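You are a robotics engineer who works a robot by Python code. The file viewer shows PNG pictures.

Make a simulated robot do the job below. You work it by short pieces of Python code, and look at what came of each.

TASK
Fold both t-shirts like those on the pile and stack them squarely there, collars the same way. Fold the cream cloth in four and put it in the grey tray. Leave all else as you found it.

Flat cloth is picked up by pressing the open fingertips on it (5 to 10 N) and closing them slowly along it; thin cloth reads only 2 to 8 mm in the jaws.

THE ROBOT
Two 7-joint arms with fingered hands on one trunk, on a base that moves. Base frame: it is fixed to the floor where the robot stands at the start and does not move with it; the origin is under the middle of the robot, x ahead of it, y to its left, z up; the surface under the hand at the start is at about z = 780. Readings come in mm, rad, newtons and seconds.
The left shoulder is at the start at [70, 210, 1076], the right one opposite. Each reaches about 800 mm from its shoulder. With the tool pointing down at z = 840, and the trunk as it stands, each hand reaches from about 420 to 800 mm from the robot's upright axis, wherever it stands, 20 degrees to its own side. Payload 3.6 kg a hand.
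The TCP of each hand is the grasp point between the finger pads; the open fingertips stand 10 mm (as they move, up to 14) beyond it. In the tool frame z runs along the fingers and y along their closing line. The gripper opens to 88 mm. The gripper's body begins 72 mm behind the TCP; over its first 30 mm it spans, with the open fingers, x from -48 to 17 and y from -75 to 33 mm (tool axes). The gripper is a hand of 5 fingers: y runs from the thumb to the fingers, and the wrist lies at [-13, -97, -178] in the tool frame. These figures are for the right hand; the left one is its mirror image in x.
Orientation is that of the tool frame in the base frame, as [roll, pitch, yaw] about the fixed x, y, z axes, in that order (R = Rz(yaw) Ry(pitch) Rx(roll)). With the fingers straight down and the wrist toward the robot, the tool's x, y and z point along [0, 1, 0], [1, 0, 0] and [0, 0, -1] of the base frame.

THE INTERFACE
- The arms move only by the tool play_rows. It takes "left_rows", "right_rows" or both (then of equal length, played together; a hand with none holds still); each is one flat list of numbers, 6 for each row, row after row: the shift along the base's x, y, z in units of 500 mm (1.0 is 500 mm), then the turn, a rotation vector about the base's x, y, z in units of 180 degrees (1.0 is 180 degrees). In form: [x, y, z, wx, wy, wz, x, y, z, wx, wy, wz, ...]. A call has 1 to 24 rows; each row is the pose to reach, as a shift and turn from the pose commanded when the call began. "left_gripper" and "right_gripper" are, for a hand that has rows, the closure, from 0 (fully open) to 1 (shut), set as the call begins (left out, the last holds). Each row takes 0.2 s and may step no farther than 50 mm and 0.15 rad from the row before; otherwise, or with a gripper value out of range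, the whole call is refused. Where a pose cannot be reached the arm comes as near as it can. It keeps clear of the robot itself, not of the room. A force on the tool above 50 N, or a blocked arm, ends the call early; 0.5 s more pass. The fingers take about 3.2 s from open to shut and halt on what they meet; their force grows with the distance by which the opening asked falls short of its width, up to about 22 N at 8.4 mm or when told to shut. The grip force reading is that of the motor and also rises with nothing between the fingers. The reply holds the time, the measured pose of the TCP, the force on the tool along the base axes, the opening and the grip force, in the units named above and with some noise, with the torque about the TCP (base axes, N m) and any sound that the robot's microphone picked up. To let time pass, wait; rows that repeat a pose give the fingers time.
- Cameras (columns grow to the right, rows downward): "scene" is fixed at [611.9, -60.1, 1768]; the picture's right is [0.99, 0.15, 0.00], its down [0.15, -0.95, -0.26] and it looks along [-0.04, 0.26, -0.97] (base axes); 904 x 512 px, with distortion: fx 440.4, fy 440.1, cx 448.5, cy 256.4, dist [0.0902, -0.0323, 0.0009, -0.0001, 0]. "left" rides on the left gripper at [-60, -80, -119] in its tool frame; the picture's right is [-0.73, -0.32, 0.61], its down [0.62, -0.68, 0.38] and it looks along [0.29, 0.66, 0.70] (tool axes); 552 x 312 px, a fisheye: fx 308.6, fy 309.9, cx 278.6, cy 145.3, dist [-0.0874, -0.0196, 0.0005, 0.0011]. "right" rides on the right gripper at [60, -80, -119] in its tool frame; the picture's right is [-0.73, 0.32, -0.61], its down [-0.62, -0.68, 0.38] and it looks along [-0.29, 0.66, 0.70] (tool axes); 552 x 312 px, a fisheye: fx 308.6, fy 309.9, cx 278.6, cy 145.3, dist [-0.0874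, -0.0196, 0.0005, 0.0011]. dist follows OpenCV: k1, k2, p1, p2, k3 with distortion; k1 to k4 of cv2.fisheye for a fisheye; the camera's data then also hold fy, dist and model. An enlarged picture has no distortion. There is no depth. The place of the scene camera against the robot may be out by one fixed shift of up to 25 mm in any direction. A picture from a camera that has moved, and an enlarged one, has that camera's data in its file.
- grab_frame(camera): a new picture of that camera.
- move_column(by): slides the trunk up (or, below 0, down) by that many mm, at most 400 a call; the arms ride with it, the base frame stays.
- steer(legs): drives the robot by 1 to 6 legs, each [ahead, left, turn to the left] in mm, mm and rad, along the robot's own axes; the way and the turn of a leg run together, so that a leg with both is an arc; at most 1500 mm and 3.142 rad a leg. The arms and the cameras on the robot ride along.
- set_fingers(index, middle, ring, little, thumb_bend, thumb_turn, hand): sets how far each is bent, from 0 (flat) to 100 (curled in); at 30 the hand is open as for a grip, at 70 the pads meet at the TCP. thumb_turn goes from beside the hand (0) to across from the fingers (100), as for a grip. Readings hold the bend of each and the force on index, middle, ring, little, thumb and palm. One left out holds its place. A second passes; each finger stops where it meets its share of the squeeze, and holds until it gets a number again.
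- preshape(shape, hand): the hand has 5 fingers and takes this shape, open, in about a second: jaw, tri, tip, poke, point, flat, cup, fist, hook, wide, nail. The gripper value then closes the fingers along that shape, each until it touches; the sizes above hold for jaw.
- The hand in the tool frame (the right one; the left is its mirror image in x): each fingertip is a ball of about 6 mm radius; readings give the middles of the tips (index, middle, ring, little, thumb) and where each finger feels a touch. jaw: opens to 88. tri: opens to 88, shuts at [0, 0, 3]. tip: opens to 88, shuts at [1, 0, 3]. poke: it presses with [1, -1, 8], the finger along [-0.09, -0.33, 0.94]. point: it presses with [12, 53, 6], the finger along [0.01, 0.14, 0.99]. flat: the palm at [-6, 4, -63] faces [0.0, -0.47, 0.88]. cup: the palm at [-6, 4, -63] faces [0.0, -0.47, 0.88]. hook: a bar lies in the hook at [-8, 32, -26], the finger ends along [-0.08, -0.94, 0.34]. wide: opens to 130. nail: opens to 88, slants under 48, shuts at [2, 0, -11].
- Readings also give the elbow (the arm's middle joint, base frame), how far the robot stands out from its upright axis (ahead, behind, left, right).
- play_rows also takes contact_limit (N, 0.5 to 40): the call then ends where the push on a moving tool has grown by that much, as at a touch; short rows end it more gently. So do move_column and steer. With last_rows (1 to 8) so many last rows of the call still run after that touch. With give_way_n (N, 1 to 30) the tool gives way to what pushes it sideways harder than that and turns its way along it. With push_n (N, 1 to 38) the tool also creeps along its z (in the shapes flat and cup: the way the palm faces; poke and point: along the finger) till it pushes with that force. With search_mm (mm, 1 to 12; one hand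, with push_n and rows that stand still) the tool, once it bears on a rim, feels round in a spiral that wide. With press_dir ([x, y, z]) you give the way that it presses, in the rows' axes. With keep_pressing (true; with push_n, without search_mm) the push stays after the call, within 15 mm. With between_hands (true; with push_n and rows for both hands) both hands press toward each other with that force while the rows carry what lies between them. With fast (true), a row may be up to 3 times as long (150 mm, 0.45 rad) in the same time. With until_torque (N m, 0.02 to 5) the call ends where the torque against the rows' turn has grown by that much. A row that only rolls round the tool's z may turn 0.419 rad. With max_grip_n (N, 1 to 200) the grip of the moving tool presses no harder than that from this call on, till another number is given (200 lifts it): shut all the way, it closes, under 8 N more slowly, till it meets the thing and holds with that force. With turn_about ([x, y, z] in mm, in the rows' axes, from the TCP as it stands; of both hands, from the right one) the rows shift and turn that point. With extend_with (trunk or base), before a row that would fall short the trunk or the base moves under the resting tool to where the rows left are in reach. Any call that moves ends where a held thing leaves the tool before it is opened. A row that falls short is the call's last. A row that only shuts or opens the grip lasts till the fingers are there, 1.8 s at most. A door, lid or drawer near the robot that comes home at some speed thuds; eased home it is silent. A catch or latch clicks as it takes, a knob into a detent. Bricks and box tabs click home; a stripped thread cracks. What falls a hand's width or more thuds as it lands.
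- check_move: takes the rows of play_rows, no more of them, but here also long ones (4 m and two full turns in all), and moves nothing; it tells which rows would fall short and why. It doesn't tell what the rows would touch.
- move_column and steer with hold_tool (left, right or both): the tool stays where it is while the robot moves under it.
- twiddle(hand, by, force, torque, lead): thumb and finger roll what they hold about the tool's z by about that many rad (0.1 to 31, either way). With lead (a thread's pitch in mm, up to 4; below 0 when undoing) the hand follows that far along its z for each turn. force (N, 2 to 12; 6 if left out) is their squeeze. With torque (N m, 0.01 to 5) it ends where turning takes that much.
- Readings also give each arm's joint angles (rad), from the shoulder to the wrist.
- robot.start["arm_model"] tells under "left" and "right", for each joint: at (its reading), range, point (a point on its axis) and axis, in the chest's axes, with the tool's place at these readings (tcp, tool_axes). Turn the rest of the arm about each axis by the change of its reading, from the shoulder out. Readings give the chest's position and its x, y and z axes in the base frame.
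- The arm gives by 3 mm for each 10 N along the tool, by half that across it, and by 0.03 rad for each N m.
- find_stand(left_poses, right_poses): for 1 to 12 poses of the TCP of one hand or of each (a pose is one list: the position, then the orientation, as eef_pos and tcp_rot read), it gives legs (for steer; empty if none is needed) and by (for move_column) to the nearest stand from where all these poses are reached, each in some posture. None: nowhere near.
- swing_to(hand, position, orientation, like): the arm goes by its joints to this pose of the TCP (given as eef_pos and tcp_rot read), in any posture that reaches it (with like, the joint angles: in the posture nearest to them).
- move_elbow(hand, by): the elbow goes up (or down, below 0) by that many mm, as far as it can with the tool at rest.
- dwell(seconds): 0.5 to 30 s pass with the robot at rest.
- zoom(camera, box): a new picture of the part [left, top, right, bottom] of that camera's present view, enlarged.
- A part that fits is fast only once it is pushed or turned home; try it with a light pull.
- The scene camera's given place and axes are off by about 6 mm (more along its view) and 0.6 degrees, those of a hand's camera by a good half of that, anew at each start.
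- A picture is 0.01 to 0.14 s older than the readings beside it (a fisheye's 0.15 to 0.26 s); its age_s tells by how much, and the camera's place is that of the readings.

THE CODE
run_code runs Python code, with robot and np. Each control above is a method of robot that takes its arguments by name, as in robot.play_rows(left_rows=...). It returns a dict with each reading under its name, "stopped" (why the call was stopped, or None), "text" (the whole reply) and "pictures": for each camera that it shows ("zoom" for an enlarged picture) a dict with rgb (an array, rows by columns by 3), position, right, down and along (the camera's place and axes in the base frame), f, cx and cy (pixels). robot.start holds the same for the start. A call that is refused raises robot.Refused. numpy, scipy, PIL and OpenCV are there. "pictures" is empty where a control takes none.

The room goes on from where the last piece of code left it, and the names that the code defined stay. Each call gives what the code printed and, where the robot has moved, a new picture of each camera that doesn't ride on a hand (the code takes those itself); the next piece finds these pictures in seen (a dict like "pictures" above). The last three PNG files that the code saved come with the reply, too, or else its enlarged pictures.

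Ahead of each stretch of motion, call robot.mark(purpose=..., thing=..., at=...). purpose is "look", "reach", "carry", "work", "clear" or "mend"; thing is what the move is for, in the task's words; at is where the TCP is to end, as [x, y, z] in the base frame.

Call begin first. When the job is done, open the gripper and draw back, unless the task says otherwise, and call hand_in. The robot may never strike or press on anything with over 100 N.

Request:
begin()

```text
The code runs in /workdir/runs/start0.
t: 0.0
left_eef_pos: [479.0, 341.2, 1011.4]
left_tcp_rot: [-3.14, 0.0, 1.571]
left_ft_force: [0.0, 0.0, 0.0]
left_ft_torque: [0.0, 0.0, 0.0]
left_finger_gap: 87.8
left_finger_force: 0.0
left_shape: jaw
left_bend: [30.0, 30.0, 30.0, 30.0, 30.0, 97.0]
left_finger forces: [0.0, 0.1, 0.0, 0.0, 0.0, 0.0]
left_fingertips: [[-4.4, 48.7, 2.6], [8.8, 49.6, 2.8], [22.6, 50.3, -0.5], [35.9, 48.5, -15.5], [0.9, -50.1, 1.4]]
left_joint angles: [1.546, 1.384, -1.152, 2.054, 1.353, -1.41, 0.661]
left_elbow: [153.0, 507.0, 1086.0]
right_eef_pos: [561.5, -121.9, 1030.0]
right_tcp_rot: [3.141, 0.002, 1.573]
right_ft_force: [0.0, 0.0, 0.0]
right_ft_torque: [0.0, 0.0, 0.0]
right_finger_gap: 87.8
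right_finger_force: 0.1
right_shape: jaw
right_bend: [30.0, 30.0, 30.0, 30.0, 30.0, 97.0]
right_finger forces: [0.0, 0.1, 0.0, 0.0, 0.0, 0.0]
right_fingertips: [[5.6, 48.8, 1.9], [-8.7, 49.6, 3.3], [-22.9, 50.0, 0.2], [-35.9, 48.2, -16.6], [-0.6, -49.9, 0.8]]
right_joint angles: [1.918, 0.686, -1.595, 1.787, -1.848, 1.414, -2.016]
right_elbow: [311.0, -382.0, 1162.0]
trunk travel left (down, up): [-612.0, 328.0]
robot x, y, heading: [-2.8, -0.1, -0.004]
stands out: [630.0, 270.0, 580.0, 440.0]
chest position: [2.8, 0.8, 1075.9]
chest axes: [[1.0, 0.0, -0.0026], [0.0, 1.0, -0.0008], [0.0026, 0.0008, 1.0]]
at 0 s; pictures: scene
```

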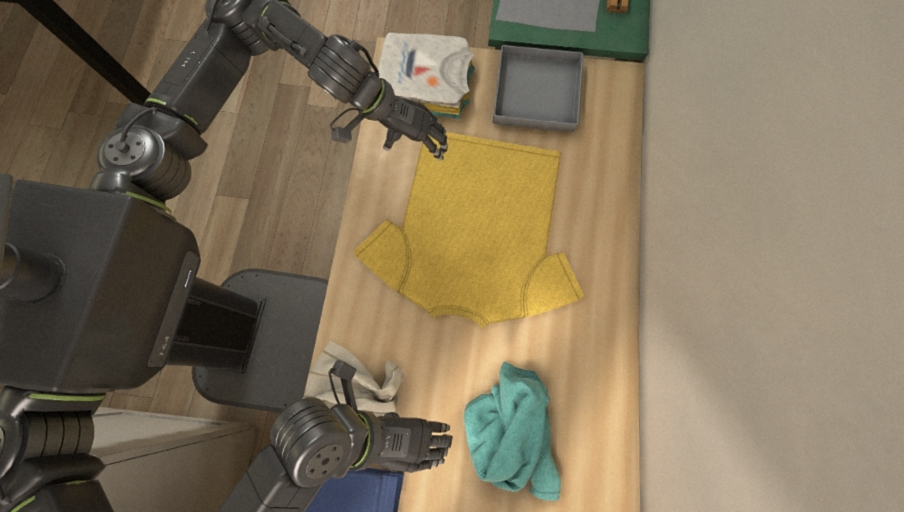

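```python
import cv2
from PIL import Image
print(robot.start.keys())
print(robot.start.get('text'))
p=robot.start['pictures']['scene']
print({k:v for k,v in p.items() if k!='rgb'})
def sv(pic,name,scale=1):
    im=Image.fromarray(pic['rgb'] if isinstance(pic,dict) else pic)
    if scale!=1: im=im.resize((int(im.width*scale),int(im.height*scale)),Image.LANCZOS)
    im.save(name)
z=robot.zoom(camera='scene',box=[360,10,520,140]); sv(z['pictures']['zoom'],'a.png'); print({k:v for k,v in z['pictures']['zoom'].items() if k!='rgb'}, z['pictures']['zoom']['rgb'].shape)
z=robot.zoom(camera='scene',box=[330,110,620,340]); sv(z['pictures']['zoom'],'b.png')
z=robot.zoom(camera='scene',box=[290,320,600,512]); sv(z['pictures']['zoom'],'c.png')
```

```text
dict_keys(['stopped', 'text', 't', 'left_eef_pos', 'left_tcp_rot', 'left_ft_force', 'left_ft_torque', 'left_finger_gap', 'left_finger_force', 'left_shape', 'left_bend', 'left_finger forces', 'left_fingertips', 'left_joint angles', 'left_elbow', 'right_eef_pos', 'right_tcp_rot', 'right_ft_force', 'right_ft_torque', 'right_finger_gap', 'right_finger_force', 'right_shape', 'right_bend', 'right_finger forces', 'right_fingertips', 'right_joint angles', 'right_elbow', 'trunk travel left (down, up)', 'robot x, y, heading', 'stands out', 'chest position', 'chest axes', 'pictures', 'arm_model'])
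t: 0.0
left_eef_pos: [479.0, 341.2, 1011.4]
left_tcp_rot: [-3.14, 0.0, 1.571]
left_ft_force: [0.0, 0.0, 0.0]
left_ft_torque: [0.0, 0.0, 0.0]
left_finger_gap: 87.8
left_finger_force: 0.0
left_shape: jaw
left_bend: [30.0, 30.0, 30.0, 30.0, 30.0, 97.0]
left_finger forces: [0.0, 0.1, 0.0, 0.0, 0.0, 0.0]
left_fingertips: [[-4.4, 48.7, 2.6], [8.8, 49.6, 2.8], [22.6, 50.3, -0.5], [35.9, 48.5, -15.5], [0.9, -50.1, 1.4]]
left_joint angles: [1.546, 1.384, -1.152, 2.054, 1.353, -1.41, 0.661]
left_elbow: [153.0, 507.0, 1086.0]
right_eef_pos: [561.5, -121.9, 1030.0]
right_tcp_rot: [3.141, 0.002, 1.573]
right_ft_force: [0.0, 0.0, 0.0]
right_ft_torque: [0.0, 0.0, 0.0]
right_finger_gap: 87.8
right_finger_force: 0.1
right_shape: jaw
right_bend: [30.0, 30.0, 30.0, 30.0, 30.0, 97.0]
right_finger forces: [0.0, 0.1, 0.0, 0.0, 0.0, 0.0]
right_fingertips: [[5.6, 48.8, 1.9], [-8.7, 49.6, 3.3], [-22.9, 50.0, 0.2], [-35.9, 48.2, -16.6], [-0.6, -49.9, 0.8]]
right_joint angles: [1.918, 0.686, -1.595, 1.787, -1.848, 1.414, -2.016]
right_elbow: [311.0, -382.0, 1162.0]
trunk travel left (down, up): [-612.0, 328.0]
robot x, y, heading: [-2.8, -0.1, -0.004]
stands out: [630.0, 270.0, 580.0, 440.0]
chest position: [2.8, 0.8, 1075.9]
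chest axes: [[1.0, 0.0, -0.0026], [0.0, 1.0, -0.0008], [0.0026, 0.0008, 1.0]]
{'position': array([ 611.9,  -60.1, 1768. ]), 'right': array([0.9885, 0.1512, 0.    ]), 'down': array([ 0.1459, -0.9541, -0.2617]), 'along': array([-0.0396,  0.2587, -0.9652]), 'f': 440.4, 'cx': 448.5, 'cy': 256.4, 'fy': 440.1, 'dist': array([ 0.0902, -0.0323,  0.0009, -0.0001,  0.    ]), 'model': 'radial', 'age_s': 0.126}
{'position': array([ 611.9,  -60.1, 1768. ]), 'right': array([0.9885, 0.1512, 0.    ]), 'down': array([ 0.1459, -0.9541, -0.2617]), 'along': array([-0.0396,  0.2587, -0.9652]), 'f': 1798.7, 'cx': 486.1, 'cy': 984.6, 'age_s': 0.126} (513, 904, 3)
at 0 s; pictures: a.png, b.png, c.png
```

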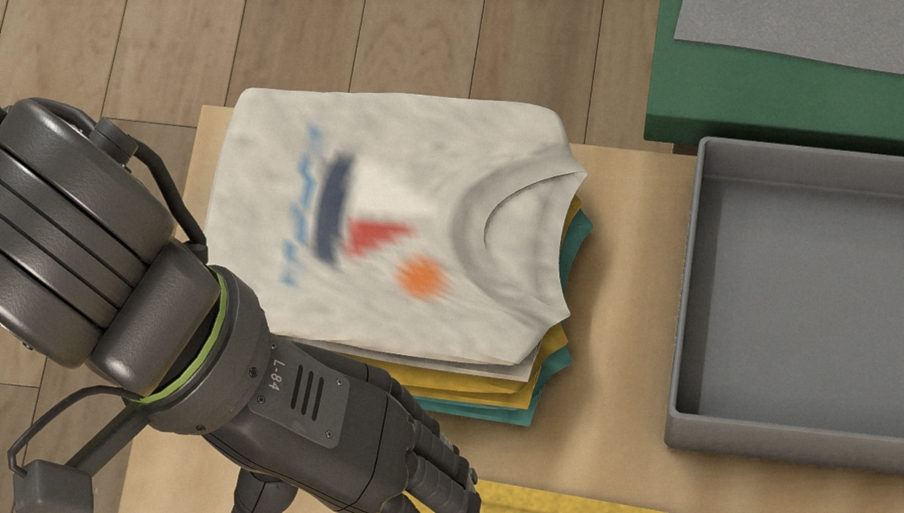

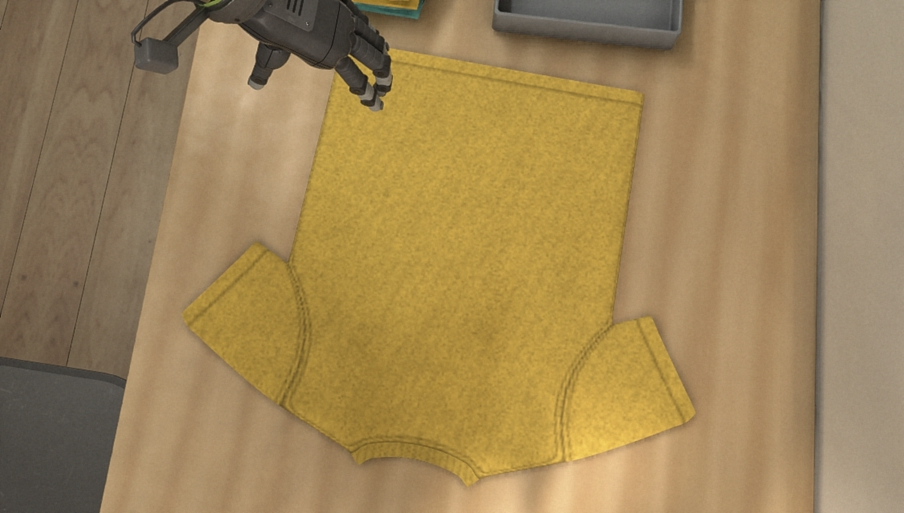

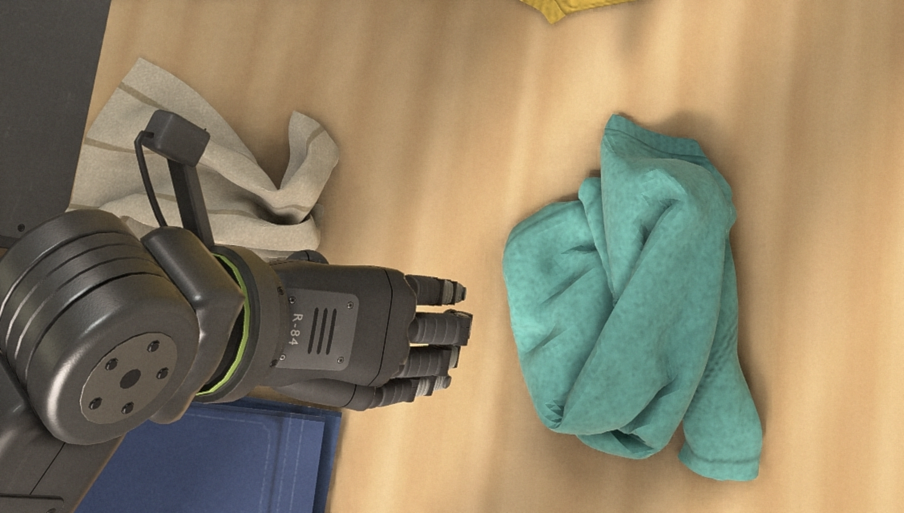

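```python
from PIL import ImageDraw
from scipy.spatial.transform import Rotation as Rot
def proj(p,P):
    P=np.atleast_2d(np.asarray(P,float))
    d=P-p['position']
    x=d@p['right']; y=d@p['down']; z=d@p['along']
    a=x/z; b=y/z
    fy=p.get('fy',p['f'])
    m=p.get('model')
    if m=='radial':
        k1,k2,p1,p2,k3=p['dist']; r2=a*a+b*b
        s=1+k1*r2+k2*r2**2+k3*r2**3
        a,b=a*s+2*p1*a*b+p2*(r2+2*a*a), b*s+p1*(r2+2*b*b)+2*p2*a*b
    elif m is not None:
        r=np.sqrt(x*x+y*y)+1e-9; th=np.arctan2(r,z); k=p['dist']
        td=th*(1+k[0]*th**2+k[1]*th**4+k[2]*th**6+k[3]*th**8)
        a=x/r*td; b=y/r*td
        a=np.where(th>1.3,1e3,a)
    return np.stack([p['f']*a+p['cx'],fy*b+p['cy']],-1)
def ray(p,u,v):
    fy=p.get('fy',p['f']); m=p.get('model')
    K=np.array([[p['f'],0,p['cx']],[0,fy,p['cy']],[0,0,1.]])
    pt=np.array([[[u,v]]],float)
    if m=='radial': a,b=cv2.undistortPoints(pt,K,np.array(p['dist'],float))[0,0]
    elif m is not None: a,b=cv2.fisheye.undistortPoints(pt,K,np.array(p['dist'],float)[:4])[0,0]
    else: a,b=(u-p['cx'])/p['f'],(v-p['cy'])/fy
    d=a*p['right']+b*p['down']+p['along']; return d/np.linalg.norm(d)
def unp(p,u,v,z=780):
    d=ray(p,u,v); return p['position']+d*(z-p['position'][2])/d[2]
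def tri(obs):
    A=np.zeros((3,3)); b=np.zeros(3)
    for p,u,v in obs:
        d=ray(p,u,v); M=np.eye(3)-np.outer(d,d); A+=M; b+=M@p['position']
    X=np.linalg.solve(A,b)
    return X,[float(np.linalg.norm(np.cross(X-p['position'],ray(p,u,v)))) for p,u,v in obs]
def ortho(p,xr,yr,z=780,s=1.0,grid=50,name=None):
    # picture right = +x, up = +y
    xs=np.arange(xr[0],xr[1],1/s); ys=np.arange(yr[1],yr[0],-1/s)
    X,Y=np.meshgrid(xs,ys); P=np.stack([X.ravel(),Y.ravel(),np.full(X.size,z)],1)
    uv=proj(p,P).reshape(X.shape+(2,)).astype(np.float32)
    im=cv2.remap(p['rgb'],uv[...,0],uv[...,1],cv2.INTER_CUBIC)
    I=Image.fromarray(im); 
    if grid:
        d=ImageDraw.Draw(I,'RGBA')
        for x in range(int(np.ceil(xr[0]/grid))*grid,int(xr[1]),grid):
            d.line([((x-xr[0])*s,0),((x-xr[0])*s,I.height)],fill=(0,0,255,50)); d.text(((x-xr[0])*s+2,2),str(x),fill=(255,0,0,255))
        for y in range(int(np.ceil(yr[0]/grid))*grid,int(yr[1]),grid):
            d.line([(0,(yr[1]-y)*s),(I.width,(yr[1]-y)*s)],fill=(0,0,255,50)); d.text((2,(yr[1]-y)*s-11),str(y),fill=(255,0,0,255))
    if name: I.save(name)
    return I
p=robot.grab_frame(camera='scene')['pictures']['scene']
ortho(p,(150,1100),(-400,950),s=0.9,name='a.png')
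l=robot.grab_frame(camera='left')['pictures']['left']; r=robot.grab_frame(camera='right')['pictures']['right']
sv(l,'b.png',2); sv(r,'c.png',2)
print({k:v for k,v in l.items() if k!='rgb'})
print(robot.start['arm_model'])
S0,L0,R0=p,l,r
```

```text
{'position': array([ 399.1,  280.9, 1131.5]), 'right': array([-0.3251, -0.7259, -0.6061]), 'down': array([-0.6806,  0.6246, -0.383 ]), 'along': array([ 0.6567,  0.288 , -0.6971]), 'f': 308.6, 'cx': 278.6, 'cy': 145.3, 'fy': 309.9, 'dist': array([-0.0874, -0.0196,  0.0005,  0.0011]), 'model': 'fisheye', 'age_s': 0.232}
{'left': {'at': [1.54636, 1.38422, -1.15209, 2.05425, 1.35263, -1.41092, 0.66165], 'range': [[-1.15192, 2.96706], [-0.40143, 2.56563], [-2.56563, 2.56563], [0.03491, 2.51327], [-2.86234, 2.86234], [-1.41372, 1.41372], [-3.00197, 3.00197]], 'point': [[67.2, 141.5, 0.4], [67.2, 209.5, 0.5], [84.3, 299.9, 0.2], [150.5, 506.0, 10.7], [234.3, 472.4, 47.9], [376.1, 352.2, 116.1], [409.4, 352.2, 72.3]], 'axis': [[0.0, -1.0, -0.0008], [0.0218, -0.0008, 0.9998], [-0.1855, -0.9826, 0.0033], [0.3795, -0.0747, -0.9222], [-0.7163, 0.6071, -0.344], [-0.4896, -0.7885, -0.3723], [-0.605, -0.0003, 0.7963]], 'slides': [False, False, False, False, False, False, False], 'tcp': [473.7, 339.7, -61.4], 'tool_axes': [[0.0005, 1.0, 0.0007], [1.0, -0.0005, 0.004], [0.004, 0.0007, -1.0]]}, 'right': {'at': [1.91742, 0.68504, -1.59541, 1.78774, -1.84883, 1.41302, -2.0162], 'range': [[-1.15192, 2.96706], [-0.40143, 2.56563], [-2.56563, 2.56563], [0.03491, 2.51327], [-2.86234, 2.86234], [-1.41372, 1.41372], [-3.00197, 3.00197]], 'point': [[67.2, -143.2, 0.2], [67.2, -211.1, 0.2], [134.2, -269.4, 24.5], [308.0, -382.8, 86.9], [372.7, -312.8, 108.0], [458.3, -136.1, 134.2], [491.6, -136.1, 90.5]], 'axis': [[0.0, -1.0, -0.0008], [0.3421, 0.0007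, -0.9397], [0.7276, -0.633, 0.2644], [-0.3274, 0.0183, 0.9447], [0.4321, 0.892, 0.1325], [-0.7182, 0.4292, -0.5477], [0.6066, 0.0003, -0.795]], 'slides': [False, False, False, False, False, False, False], 'tcp': [556.2, -123.5, -43.0], 'tool_axes': [[-0.0016, 1.0, -0.0008], [1.0, 0.0016, 0.006], [0.006, -0.0008, -1.0]]}}
at 0 s; pictures: a.png, b.png, c.png
```

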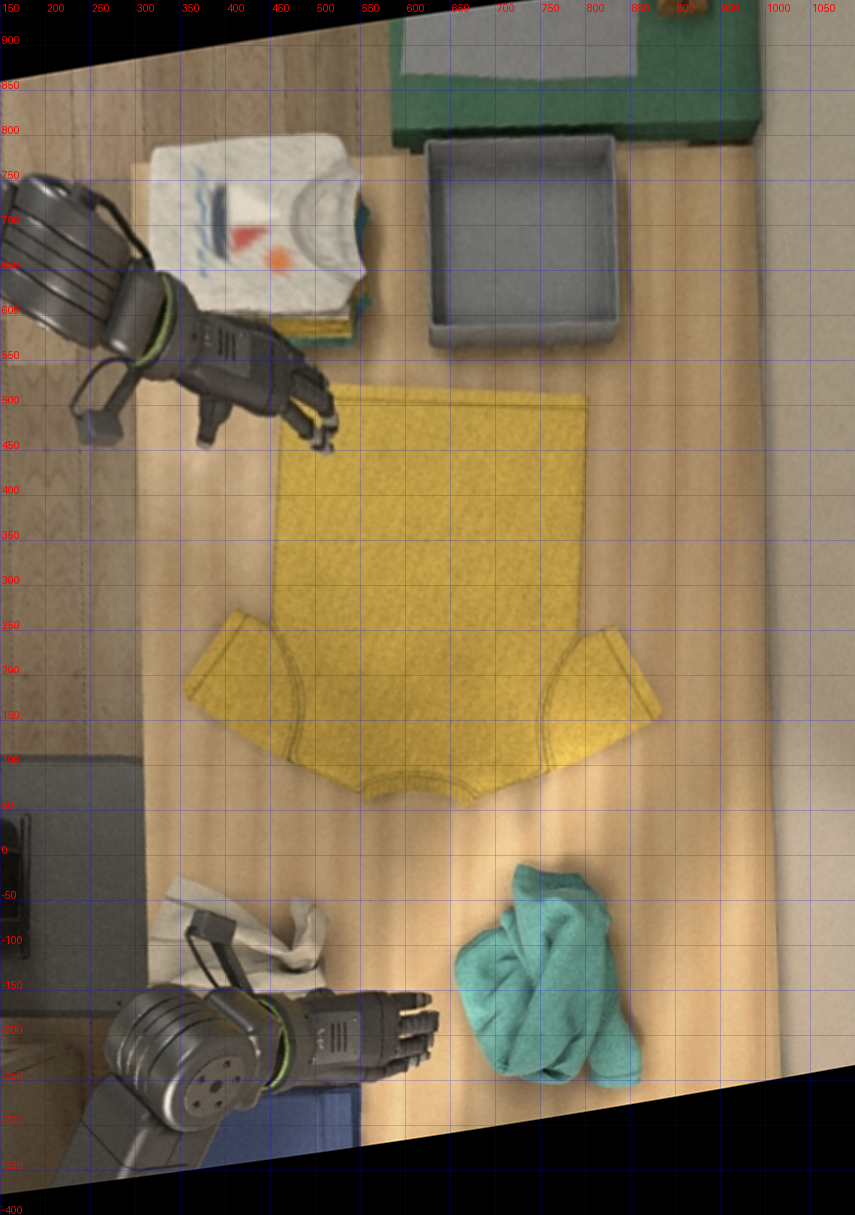

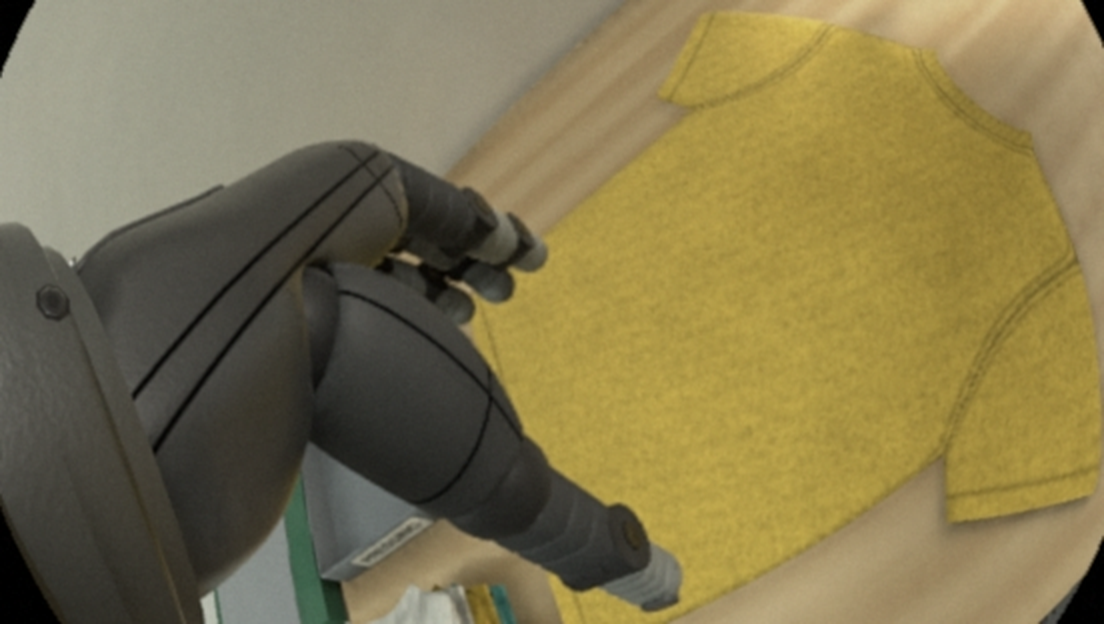

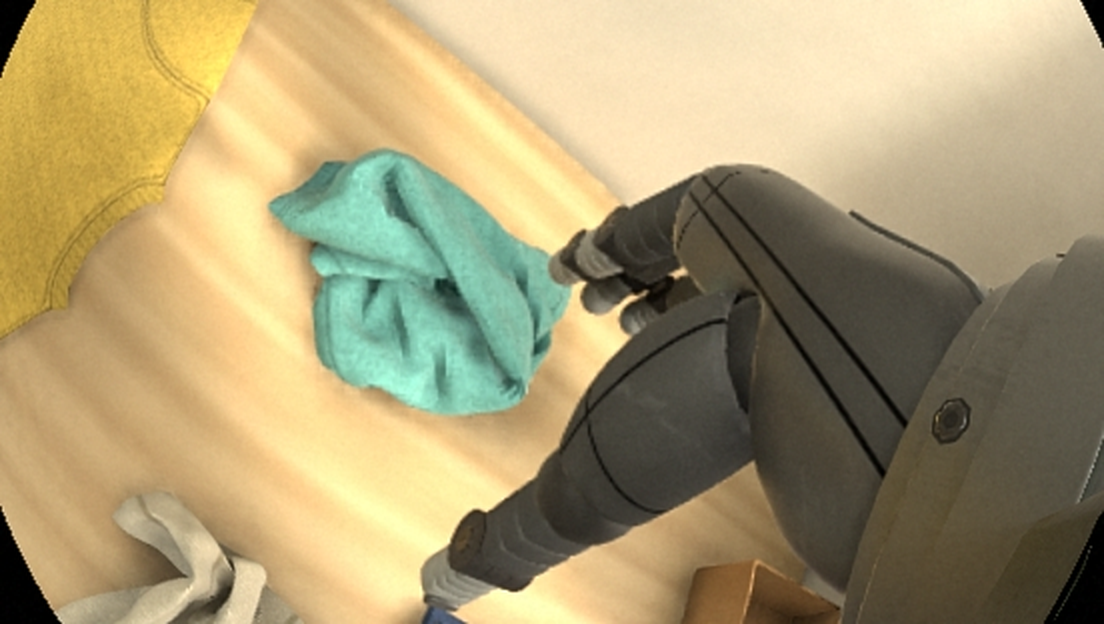

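```python
a=ortho(S0,(300,1000),(-50,620),s=1.0); b=ortho(L0,(300,1000),(-50,620),s=1.0)
W=Image.new('RGB',(1400,670)); W.paste(a,(0,0)); W.paste(b,(700,0)); W.save('a.png')
a=ortho(S0,(300,1000),(-500,250),s=1.0); b=ortho(R0,(300,1000),(-500,250),s=1.0)
W=Image.new('RGB',(1400,750)); W.paste(a,(0,0)); W.paste(b,(700,0)); W.save('b.png')
z=robot.zoom(camera='left',box=[140,240,290,312]); sv(z['pictures']['zoom'],'c.png')
```

```text
at 0 s; pictures: a.png, b.png, c.png
```

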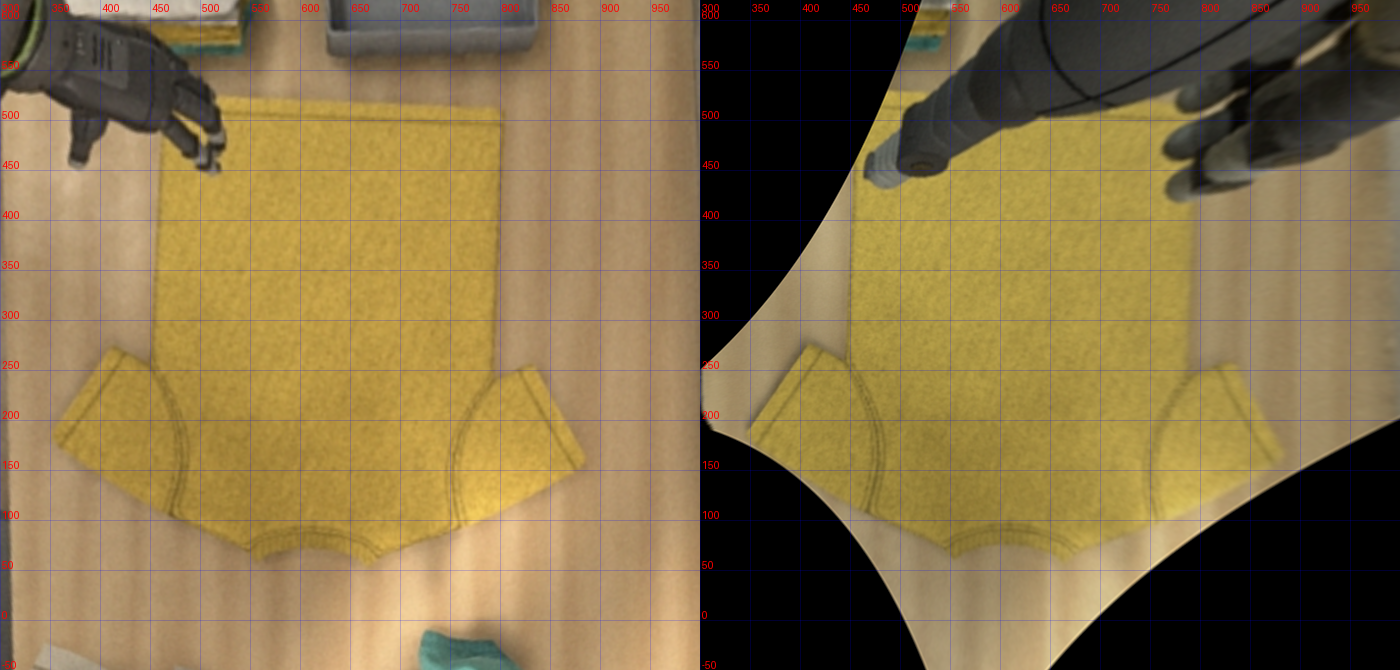

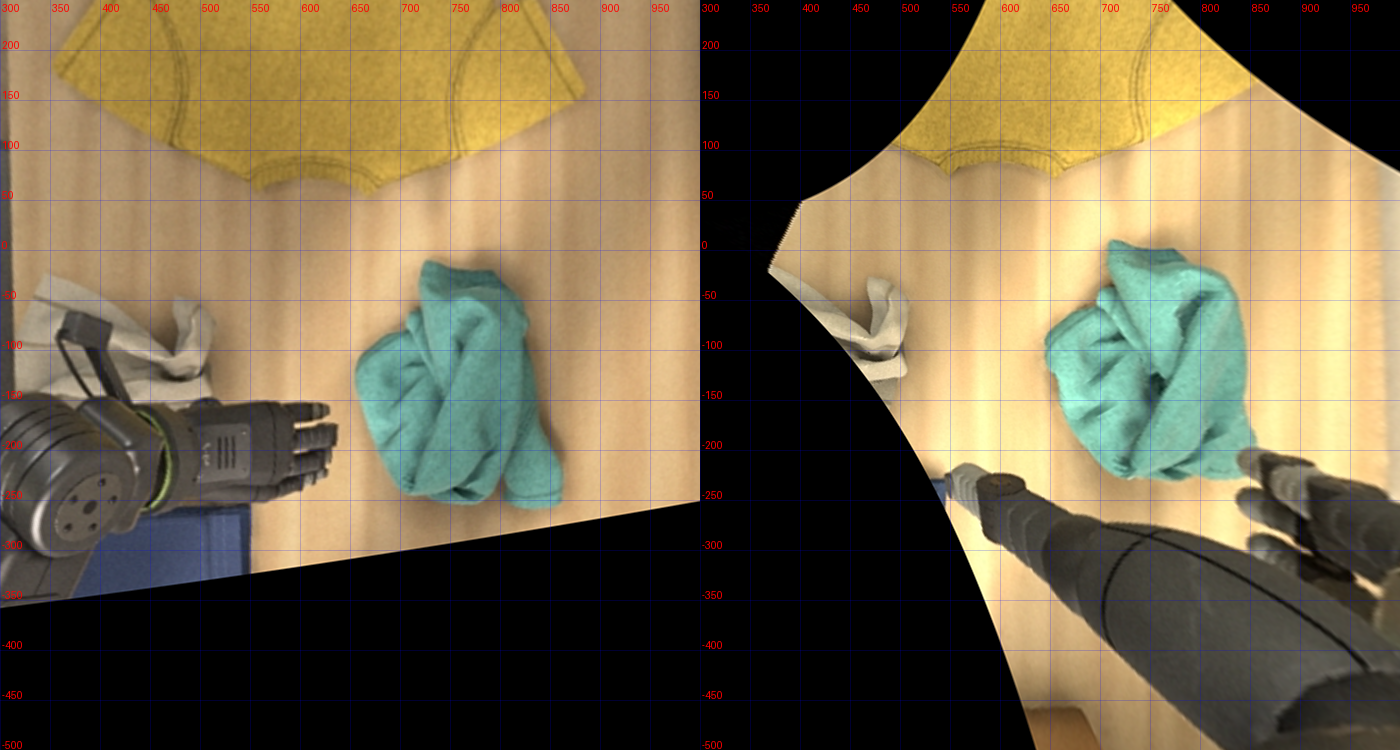

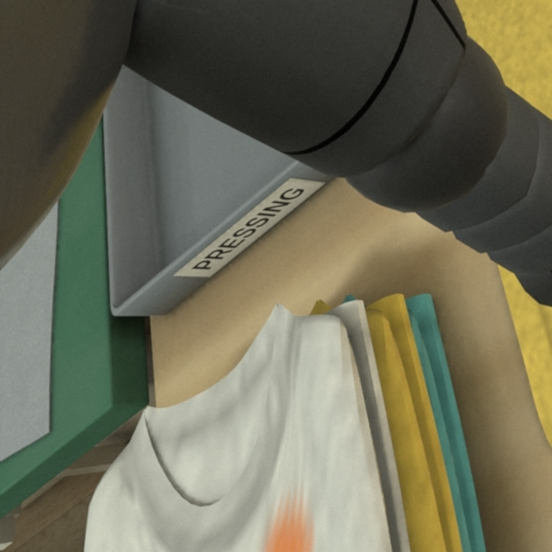

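```python
import time
def zm(cam,box): return robot.zoom(camera=cam,box=[int(b) for b in box])['pictures']['zoom']
def zbox(cam,p,xr,yr,z=780):
    uv=proj(p,[[x,y,z] for x in xr for y in yr]); H,Wd=p['rgb'].shape[:2]
    lo=np.maximum(uv.min(0)-2,0); hi=np.minimum(uv.max(0)+2,[Wd,H])
    return zm(cam,[lo[0],lo[1],hi[0],hi[1]])
zp=zm('scene',[370,20,490,125]); ortho(zp,(290,600),(520,800),z=825,s=3,grid=20,name='a.png')
zy=zbox('scene',S0,(330,900),(40,540)); ortho(zy,(330,900),(40,540),z=783,s=1.8,name='b.png')
zt=zm('scene',[440,350,580,510]); sv(zt,'c.png')
ZP0,ZY0,ZT0=zp,zy,zt
```

```text
at 0 s; pictures: a.png, b.png, c.png
```

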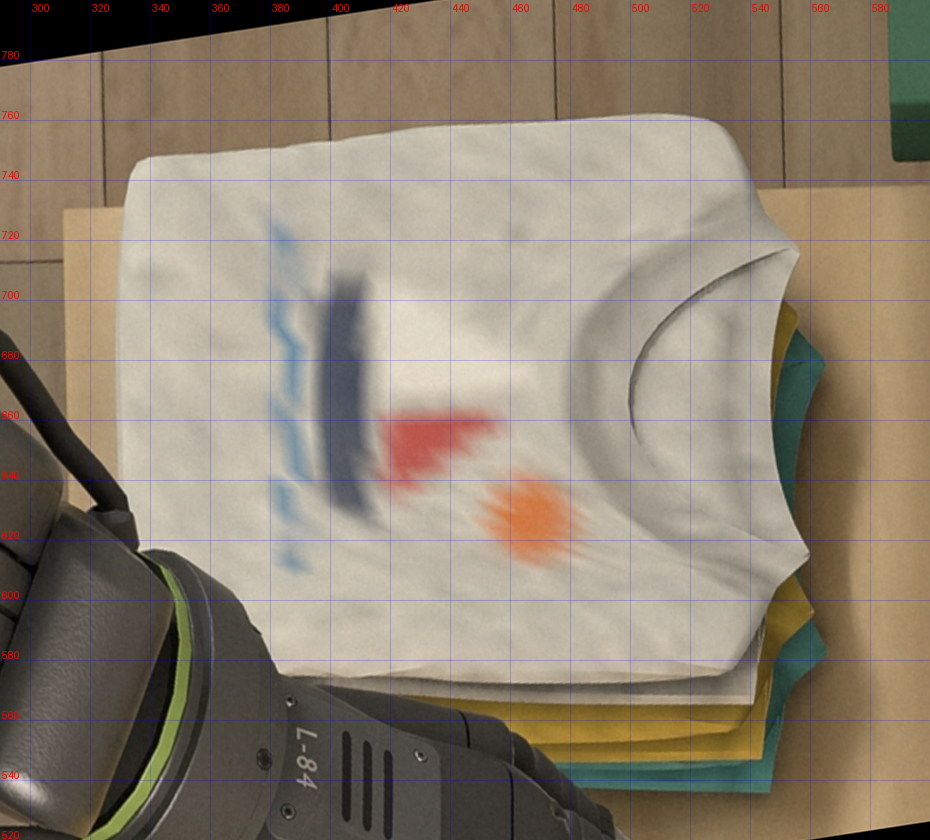

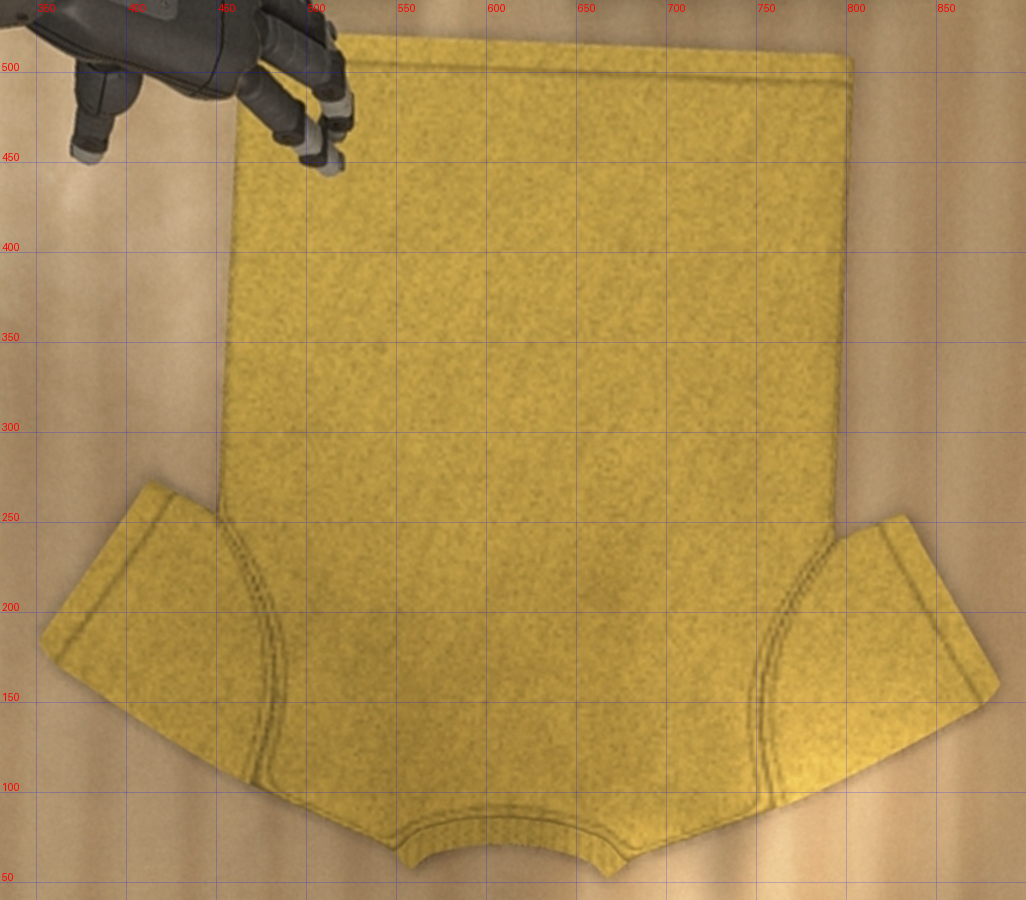

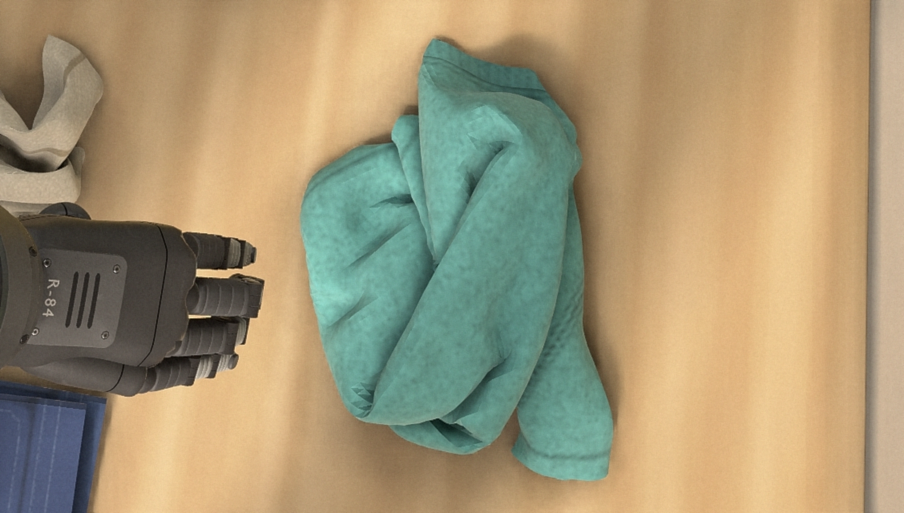

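```python
ST=dict(robot.start)
def Rm(rpy): return Rot.from_euler('xyz',rpy).as_matrix()
def tips(st,h):
    return np.array(st[h+'_eef_pos'])+np.array(st[h+'_fingertips'])@Rm(st[h+'_tcp_rot']).T
def drawpts(pic,P,name=None,col=(255,0,0),r=4):
    I=Image.fromarray(pic['rgb']).copy(); d=ImageDraw.Draw(I)
    for u,v in proj(pic,P): d.ellipse([u-r,v-r,u+r,v+r],outline=col)
    if name: I.save(name)
    return I
za=zm('scene',[370,105,470,170]); zb=zm('scene',[390,410,490,480])
drawpts(za,tips(ST,'left'),'a.png',r=25); drawpts(zb,tips(ST,'right'),'b.png',r=25)
print(tips(ST,'left'),tips(ST,'right'))
print(proj(za,tips(ST,'left')),proj(zb,tips(ST,'right')))
ZA0,ZB0=za,zb
```

```text
[[ 527.69669249  336.80991812 1008.7224411 ]
 [ 528.59368431  350.01010109 1008.52100797]
 [ 529.29612847  363.81024444 1011.81988892]
 [ 527.51731173  377.10988242 1026.82273668]
 [ 428.89765156  342.08979551 1010.07979369]] [[ 610.28866669 -116.19622531 1028.11772558]
 [ 611.12101293 -130.49719627 1026.74680273]
 [ 611.55045307 -144.69005552 1029.87543302]
 [ 609.76907483 -157.66038874 1046.70032968]
 [ 511.6019299  -122.61161862 1029.17162839]]
[[580.99041419 393.34436935]
 [593.45647462 344.87802319]
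 [605.11529362 287.03305826]
 [605.21694472 203.52701774]
 [176.63191884 314.36564037]] [[467.49885551  27.6458997 ]
 [460.8738573   99.83897992]
 [451.95971448 174.29934647]
 [431.45448041 251.71280556]
 [ -4.91301391 -15.45794549]]
at 0 s; pictures: a.png, b.png
```

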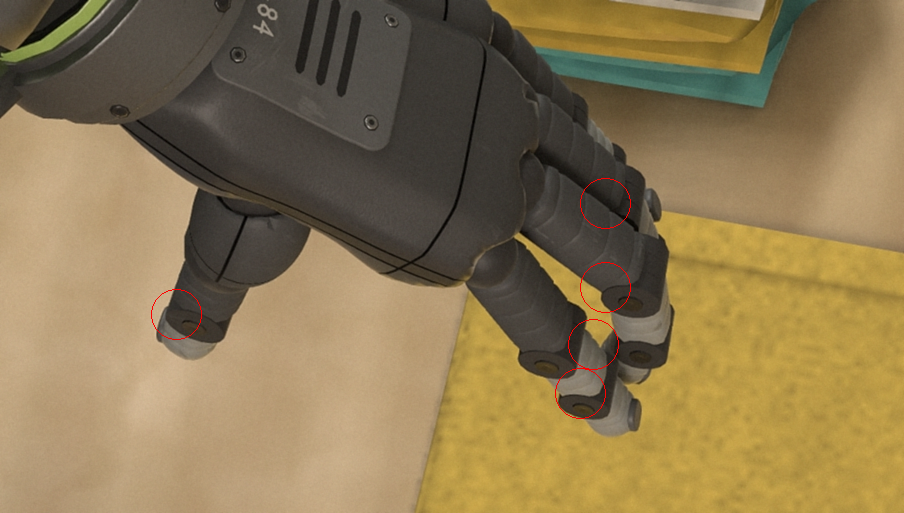

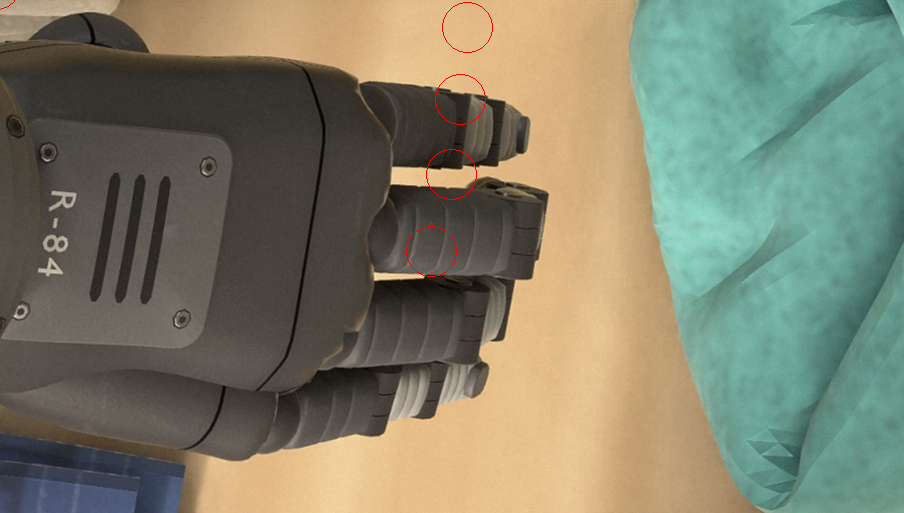

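```python
ZL0=zm('left',[300,0,552,280]); ZR0=zm('right',[0,0,160,180])
a=ortho(ZL0,(330,900),(40,540),z=783,s=1.8,name='a.png')
a=ortho(ZR0,(450,900),(40,300),z=783,s=1.8,name='b.png')
```

```text
at 0 s; pictures: a.png, b.png
```

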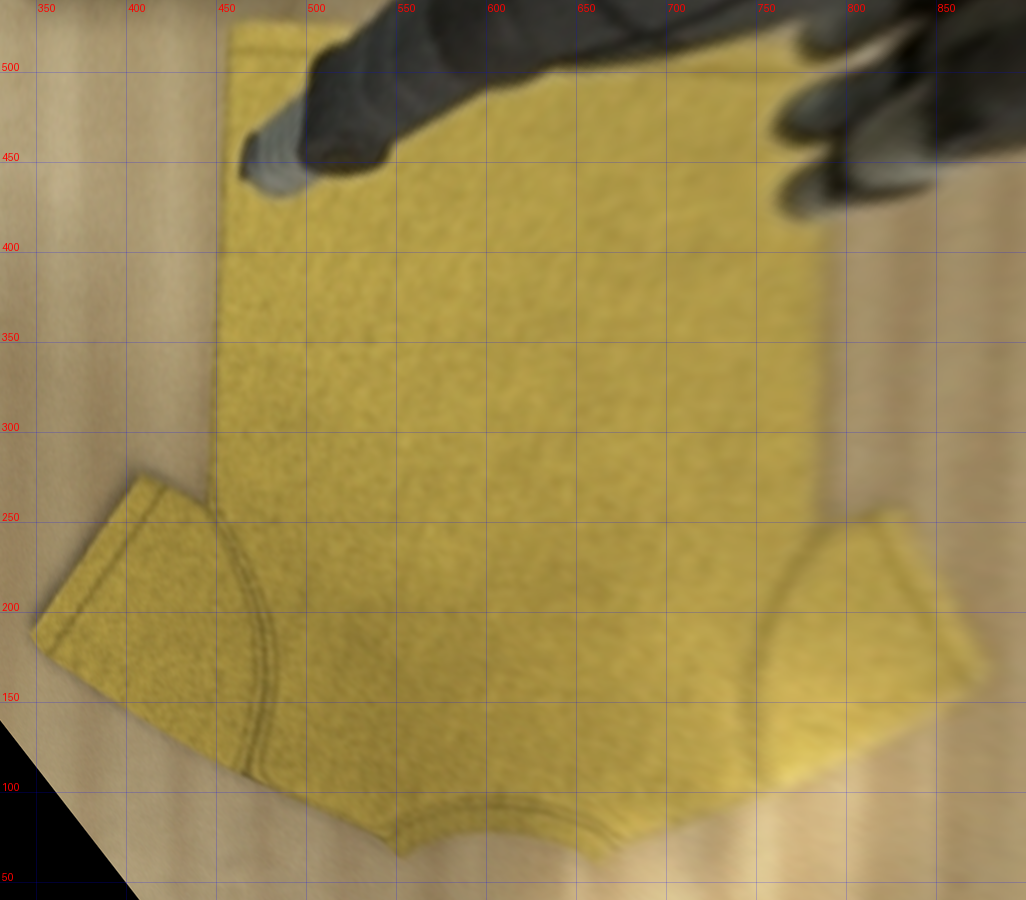

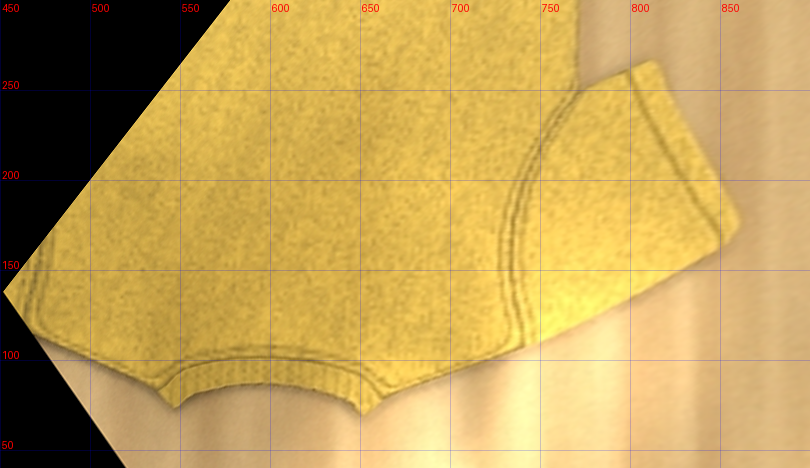

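```python
from scipy.optimize import least_squares
def o2w(px,py,xr,yr,s,z): return np.array([xr[0]+px/s,yr[1]-py/s,z])
fs={'nsl':(150,481),'nap':(220,516),'nst':(39,642),'nsh':(253,785),'cl':(411,868),'cr':(608,878),'fsh':(774,805),'fst':(1000,685),'fsl':(906,515),'fap':(836,539),'fh':(852,58)}
fl={'nsl':(138,472),'nap':(209,509),'nst':(30,633),'nsh':(246,775),'cl':(401,857),'cr':(598,863),'fst':(990,672),'fsl':(900,510),'fap':(818,532)}
fr={'nsh':(36,335),'cl':(175,407),'cr':(364,416),'fsh':(524,347),'fst':(741,224),'fsl':(654,60),'fap':(579,93)}
obs=[]
for k,v in fs.items(): obs.append(('s',k,o2w(*v,(330,900),(40,540),1.8,783)))
for k,v in fl.items(): obs.append(('l',k,o2w(*v,(330,900),(40,540),1.8,783)))
for k,v in fr.items(): obs.append(('r',k,o2w(*v,(450,900),(40,300),1.8,783)))
cam={'s':S0,'l':L0,'r':R0}; keys=list(fs)
tl,tr=tips(ST,'left'),tips(ST,'right')
tipobs=[(ray(ZA0,611,412),tl[0]),(ray(ZA0,186,333),tl[4]),(ray(ZA0,630,362),tl[1]),(ray(ZB0,500,133),tr[0])]
def res(v):
    o=[]; E={c:v[i*6:i*6+6] for i,c in enumerate('slr')}; zc=v[18]; P={k:np.r_[v[19+2*i:21+2*i],zc] for i,k in enumerate(keys)}
    for c,k,W in obs:
        d=W-cam[c]['position']; d=Rot.from_rotvec(E[c][3:]).apply(d); C=cam[c]['position']+E[c][:3]
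        o+=list(((C+d*(zc-C[2])/d[2])-P[k])[:2]/(1.5 if c!='l' else 2.5))
    for d,T in tipobs:
        d=Rot.from_rotvec(E['s'][3:]).apply(d); C=S0['position']+E['s'][:3]
        o+=list(((C+d*(T[2]-C[2])/d[2])-T)[:2]/2)
    o+=list(E['s'][:3]/14)+list(E['s'][3:]/0.008)
    for c in 'lr': o+=list(E[c][:3]/3)+list(E[c][3:]/0.005)
    o.append((zc-785)/10)
    return np.array(o)
v0=np.r_[np.zeros(18),785,np.concatenate([o2w(*fs[k],(330,900),(40,540),1.8,783)[:2] for k in keys])]
sol=least_squares(res,v0,x_scale=np.r_[np.tile([1,1,1,.002,.002,.002],3),np.ones(len(v0)-18)])
np.set_printoptions(precision=3,suppress=True,linewidth=150)
print(sol.x[:18].reshape(3,6),sol.x[18],sol.cost); print(dict(zip(keys,sol.x[19:].reshape(-1,2).round(1).tolist()))); print(sol.fun.round(1))
```

```text
[[ -8.19   15.131 -25.9     0.003   0.001   0.004]
 [  1.138   2.228  -4.04    0.003   0.004   0.002]
 [ -0.26   -1.73    5.6    -0.     -0.     -0.006]] 784.6576122412313 20.045741349714813
{'nsl': [407.5, 280.7], 'nap': [445.7, 261.6], 'nst': [348.1, 193.2], 'nsh': [467.2, 115.3], 'cl': [549.3, 72.4], 'cr': [655.7, 67.4], 'fsh': [745.3, 106.2], 'fst': [867.6, 173.1], 'fsl': [818.0, 264.5], 'fap': [777.4, 249.3], 'fh': [786.6, 510.9]}
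[ 0.3 -0.1  0.2  0.2  0.2  0.1 -1.9  0.7  0.4 -0.3  0.5 -0.4  0.4  0.3  0.1 -0.7 -0.9 -0.5  1.   0.8  0.   0.  -0.5  0.1 -0.3 -0.3 -0.3 -0.1 -0.7
  0.3  0.2 -0.2  0.4  0.6  0.5  0.2  0.9 -1.2 -0.6 -0.   2.3 -0.9 -0.5  0.5 -0.7 -0.  -0.4 -0.3 -0.4  0.6  0.4  1.3 -0.6 -0.8 -0.2  0.  -0.8 -0.6
  0.5  0.1  0.3  0.2 -0.6  1.1 -1.8  0.3  0.2  0.5  0.4  0.7 -1.3  0.6  0.9  0.5 -0.1 -0.6  1.9 -0.1 -0.  -1.2 -0. ]
at 0 s; pictures: none, as the robot has not moved
```

```python
SE=sol.x[:6].copy()
def fix(p):
    q=dict(p); Rr=Rot.from_rotvec(SE[3:])
    q['position']=p['position']+SE[:3]
    for k in('right','down','along'): q[k]=Rr.apply(p[k])
    return q
def scene(): return fix(robot.grab_frame(camera='scene')['pictures']['scene'])
SC=fix(S0)
def szoom(xr,yr,z=783):
    uv=proj(SC,[[x,y,z] for x in xr for y in yr])
    lo=np.maximum(uv.min(0)-2,0); hi=np.minimum(uv.max(0)+2,[904,512])
    return fix(zm('scene',[lo[0],lo[1],hi[0],hi[1]]))
def top(xr,yr,z=783,s=None,name='a.png',grid=50):
    if s is None: s=min(1100/(xr[1]-xr[0]),1000/(yr[1]-yr[0]))
    p=szoom(xr,yr,z); ortho(p,xr,yr,z,s,grid,name); print('ortho',name,xr,yr,'s',round(s,3)); return p
AM=robot.start['arm_model']
def rotm(a,t):
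    K=np.array([[0,-a[2],a[1]],[a[2],0,-a[0]],[-a[1],a[0],0]]); return np.eye(3)+np.sin(t)*K+(1-np.cos(t))*K@K
for h in AM:
    m=AM[h]; m['ax']=np.array(m['axis'])/np.linalg.norm(m['axis'],axis=1)[:,None]; m['pt']=np.array(m['point']); m['lo'],m['hi']=np.array(m['range']).T
def fk(h,q):
    m=AM[h]; R=np.eye(3); t=np.zeros(3); ax=[];pt=[]
    for i in range(7):
        ax.append(R@m['ax'][i]); pt.append(R@m['pt'][i]+t)
        Ri=rotm(m['ax'][i],q[i]-m['at'][i]); t=t+R@(m['pt'][i]-Ri@m['pt'][i]); R=R@Ri
    return R@np.array(m['tcp'])+t, R@np.array(m['tool_axes']).T, np.array(ax),np.array(pt)
def ik(h,P,R,q0=None,it=80,marg=0.03):
    m=AM[h]; q=np.array(m['at'] if q0 is None else q0,float); lo=m['lo']+marg; hi=m['hi']-marg; q=np.clip(q,lo,hi)
    for _ in range(it):
        p,Rr,ax,pt=fk(h,q); e=np.r_[(P-p)/300,Rot.from_matrix(R@Rr.T).as_rotvec()]
        if np.linalg.norm(e)<1e-3: break
        J=np.vstack([np.cross(ax,p-pt).T/300,ax.T]); free=np.ones(7,bool)
        for __ in range(3):
            Jf=J*free; dq=Jf.T@np.linalg.solve(Jf@Jf.T+2e-3*np.eye(6),e)
            bad=((q<=lo)&(dq<0))|((q>=hi)&(dq>0))
            if not bad.any(): break
            free&=~bad
        n=np.abs(dq).max(); q=np.clip(q+dq*min(1,0.25/max(n,1e-9)),lo,hi)
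    return q,np.linalg.norm(e[:3])*300,np.linalg.norm(e[3:])
RD=np.array([[0,1,0],[1,0,0],[0,0,-1.]])
def ori(yaw=0,tilt=0,side=0):
    # yaw about z (deg); tilt>0: fingers point forward (away from wrist); side>0: fingers point to the hand's left
    return Rot.from_euler('z',yaw,degrees=True).as_matrix()@Rot.from_euler('y',-tilt,degrees=True).as_matrix()@Rot.from_euler('x',side,degrees=True).as_matrix()@RD
def reach(h,P,R,base=(0,0,0),cz=1076,q0=None):
    Rb=Rot.from_euler('z',base[2]).as_matrix()
    return ik(h,Rb.T@(np.array(P,float)-[base[0]+5,base[1],cz]),Rb.T@R,q0)
for cz in(1076,1180,1280):
  for yaw in(0,45,90,-45):
    print('cz',cz,'yaw',yaw,'right hand; cols x=250..850')
    for y in(200,100,0,-100,-200,-300,-400):
        print('%5d'%y,''.join('#' if (lambda r:r[1]<2 and r[2]<0.02)(reach('right',[x,y,790],ori(yaw),cz=cz)) else '.' for x in range(250,851,50)))
```

```text
cz 1076 yaw 0 right hand; cols x=250..850
  200 ...####......
  100 .########....
    0 .#########...
 -100 ...########..
 -200 ...########..
 -300 ...#######...
 -400 .########....
cz 1076 yaw 45 right hand; cols x=250..850
  200 ########.....
  100 ########.....
    0 ..######.....
 -100 ...#####.....
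 -200 ..####.......
 -300 .##..........
 -400 ####.........
cz 1076 yaw 90 right hand; cols x=250..850
  200 ###..........
  100 ###..........
    0 ###..........
 -100 .............
 -200 .............
 -300 .............
 -400 #............
cz 1076 yaw -45 right hand; cols x=250..850
  200 .............
  100 .....#.......
    0 .########....
 -100 .#########...
 -200 ...#######...
 -300 ....######...
 -400 ..########...
cz 1180 yaw 0 right hand; cols x=250..850
  200 ...###.......
  100 ..######.....
    0 .########....
 -100 ..########...
 -200 ....######...
 -300 ..########...
 -400 #########....
cz 1180 yaw 45 right hand; cols x=250..850
  200 #######......
  100 ########.....
    0 ..######.....
 -100 .######......
 -200 ######.......
 -300 ##...........
 -400 ###..........
cz 1180 yaw 90 right hand; cols x=250..850
  200 ###..........
  100 #####........
    0 ####.........
 -100 ##...........
 -200 .............
 -300 .............
 -400 #............
cz 1180 yaw -45 right hand; cols x=250..850
  200 .............
  100 .............
    0 .#######.....
 -100 ..#######....
 -200 ...#######...
 -300 ...#######...
 -400 ...######....
cz 1280 yaw 0 right hand; cols x=250..850
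  200 ..##.........
  100 .######......
    0 ..######.....
 -100 ....#####....
 -200 ......###....
 -300 ..#######....
 -400 ..######.....
cz 1280 yaw 45 right hand; cols x=250..850
  200 ######.......
  100 ...####......
    0 ...####......
 -100 ..#####......
 -200 ########.....
 -300 ########.....
 -400 #######......
cz 1280 yaw 90 right hand; cols x=250..850
  200 ###..........
  100 ####.........
    0 #####........
 -100 ###..........
 -200 .............
 -300 .............
 -400 .............
cz 1280 yaw -45 right hand; cols x=250..850
  200 .............
  100 .............
    0 ..#####......
 -100 ...#####.....
 -200 ...######....
 -300 ...######....
 -400 ....####.....
at 0 s; pictures: none, as the robot has not moved
```

```python
z=fix(zm('scene',[150,240,360,440])); ortho(z,(-450,300),(-400,400),z=200,s=1.2,grid=100,name='a.png')
z=zm('scene',[0,0,460,260]); sv(z,'b.png')
z=zm('scene',[0,330,340,512]); sv(z,'c.png')
def pose(P,R): return [float(v) for v in P]+[float(v) for v in Rot.from_matrix(R).as_euler('xyz')]
print(robot.find_stand(left_poses=[pose([765,495,790],ori())],right_poses=[pose([825,200,790],ori())])['text'])
```

```text
legs: [[225.0, 225.0, 0.0]]
by: 0.0
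at 0 s; pictures: scene, a.png, b.png, c.png
```

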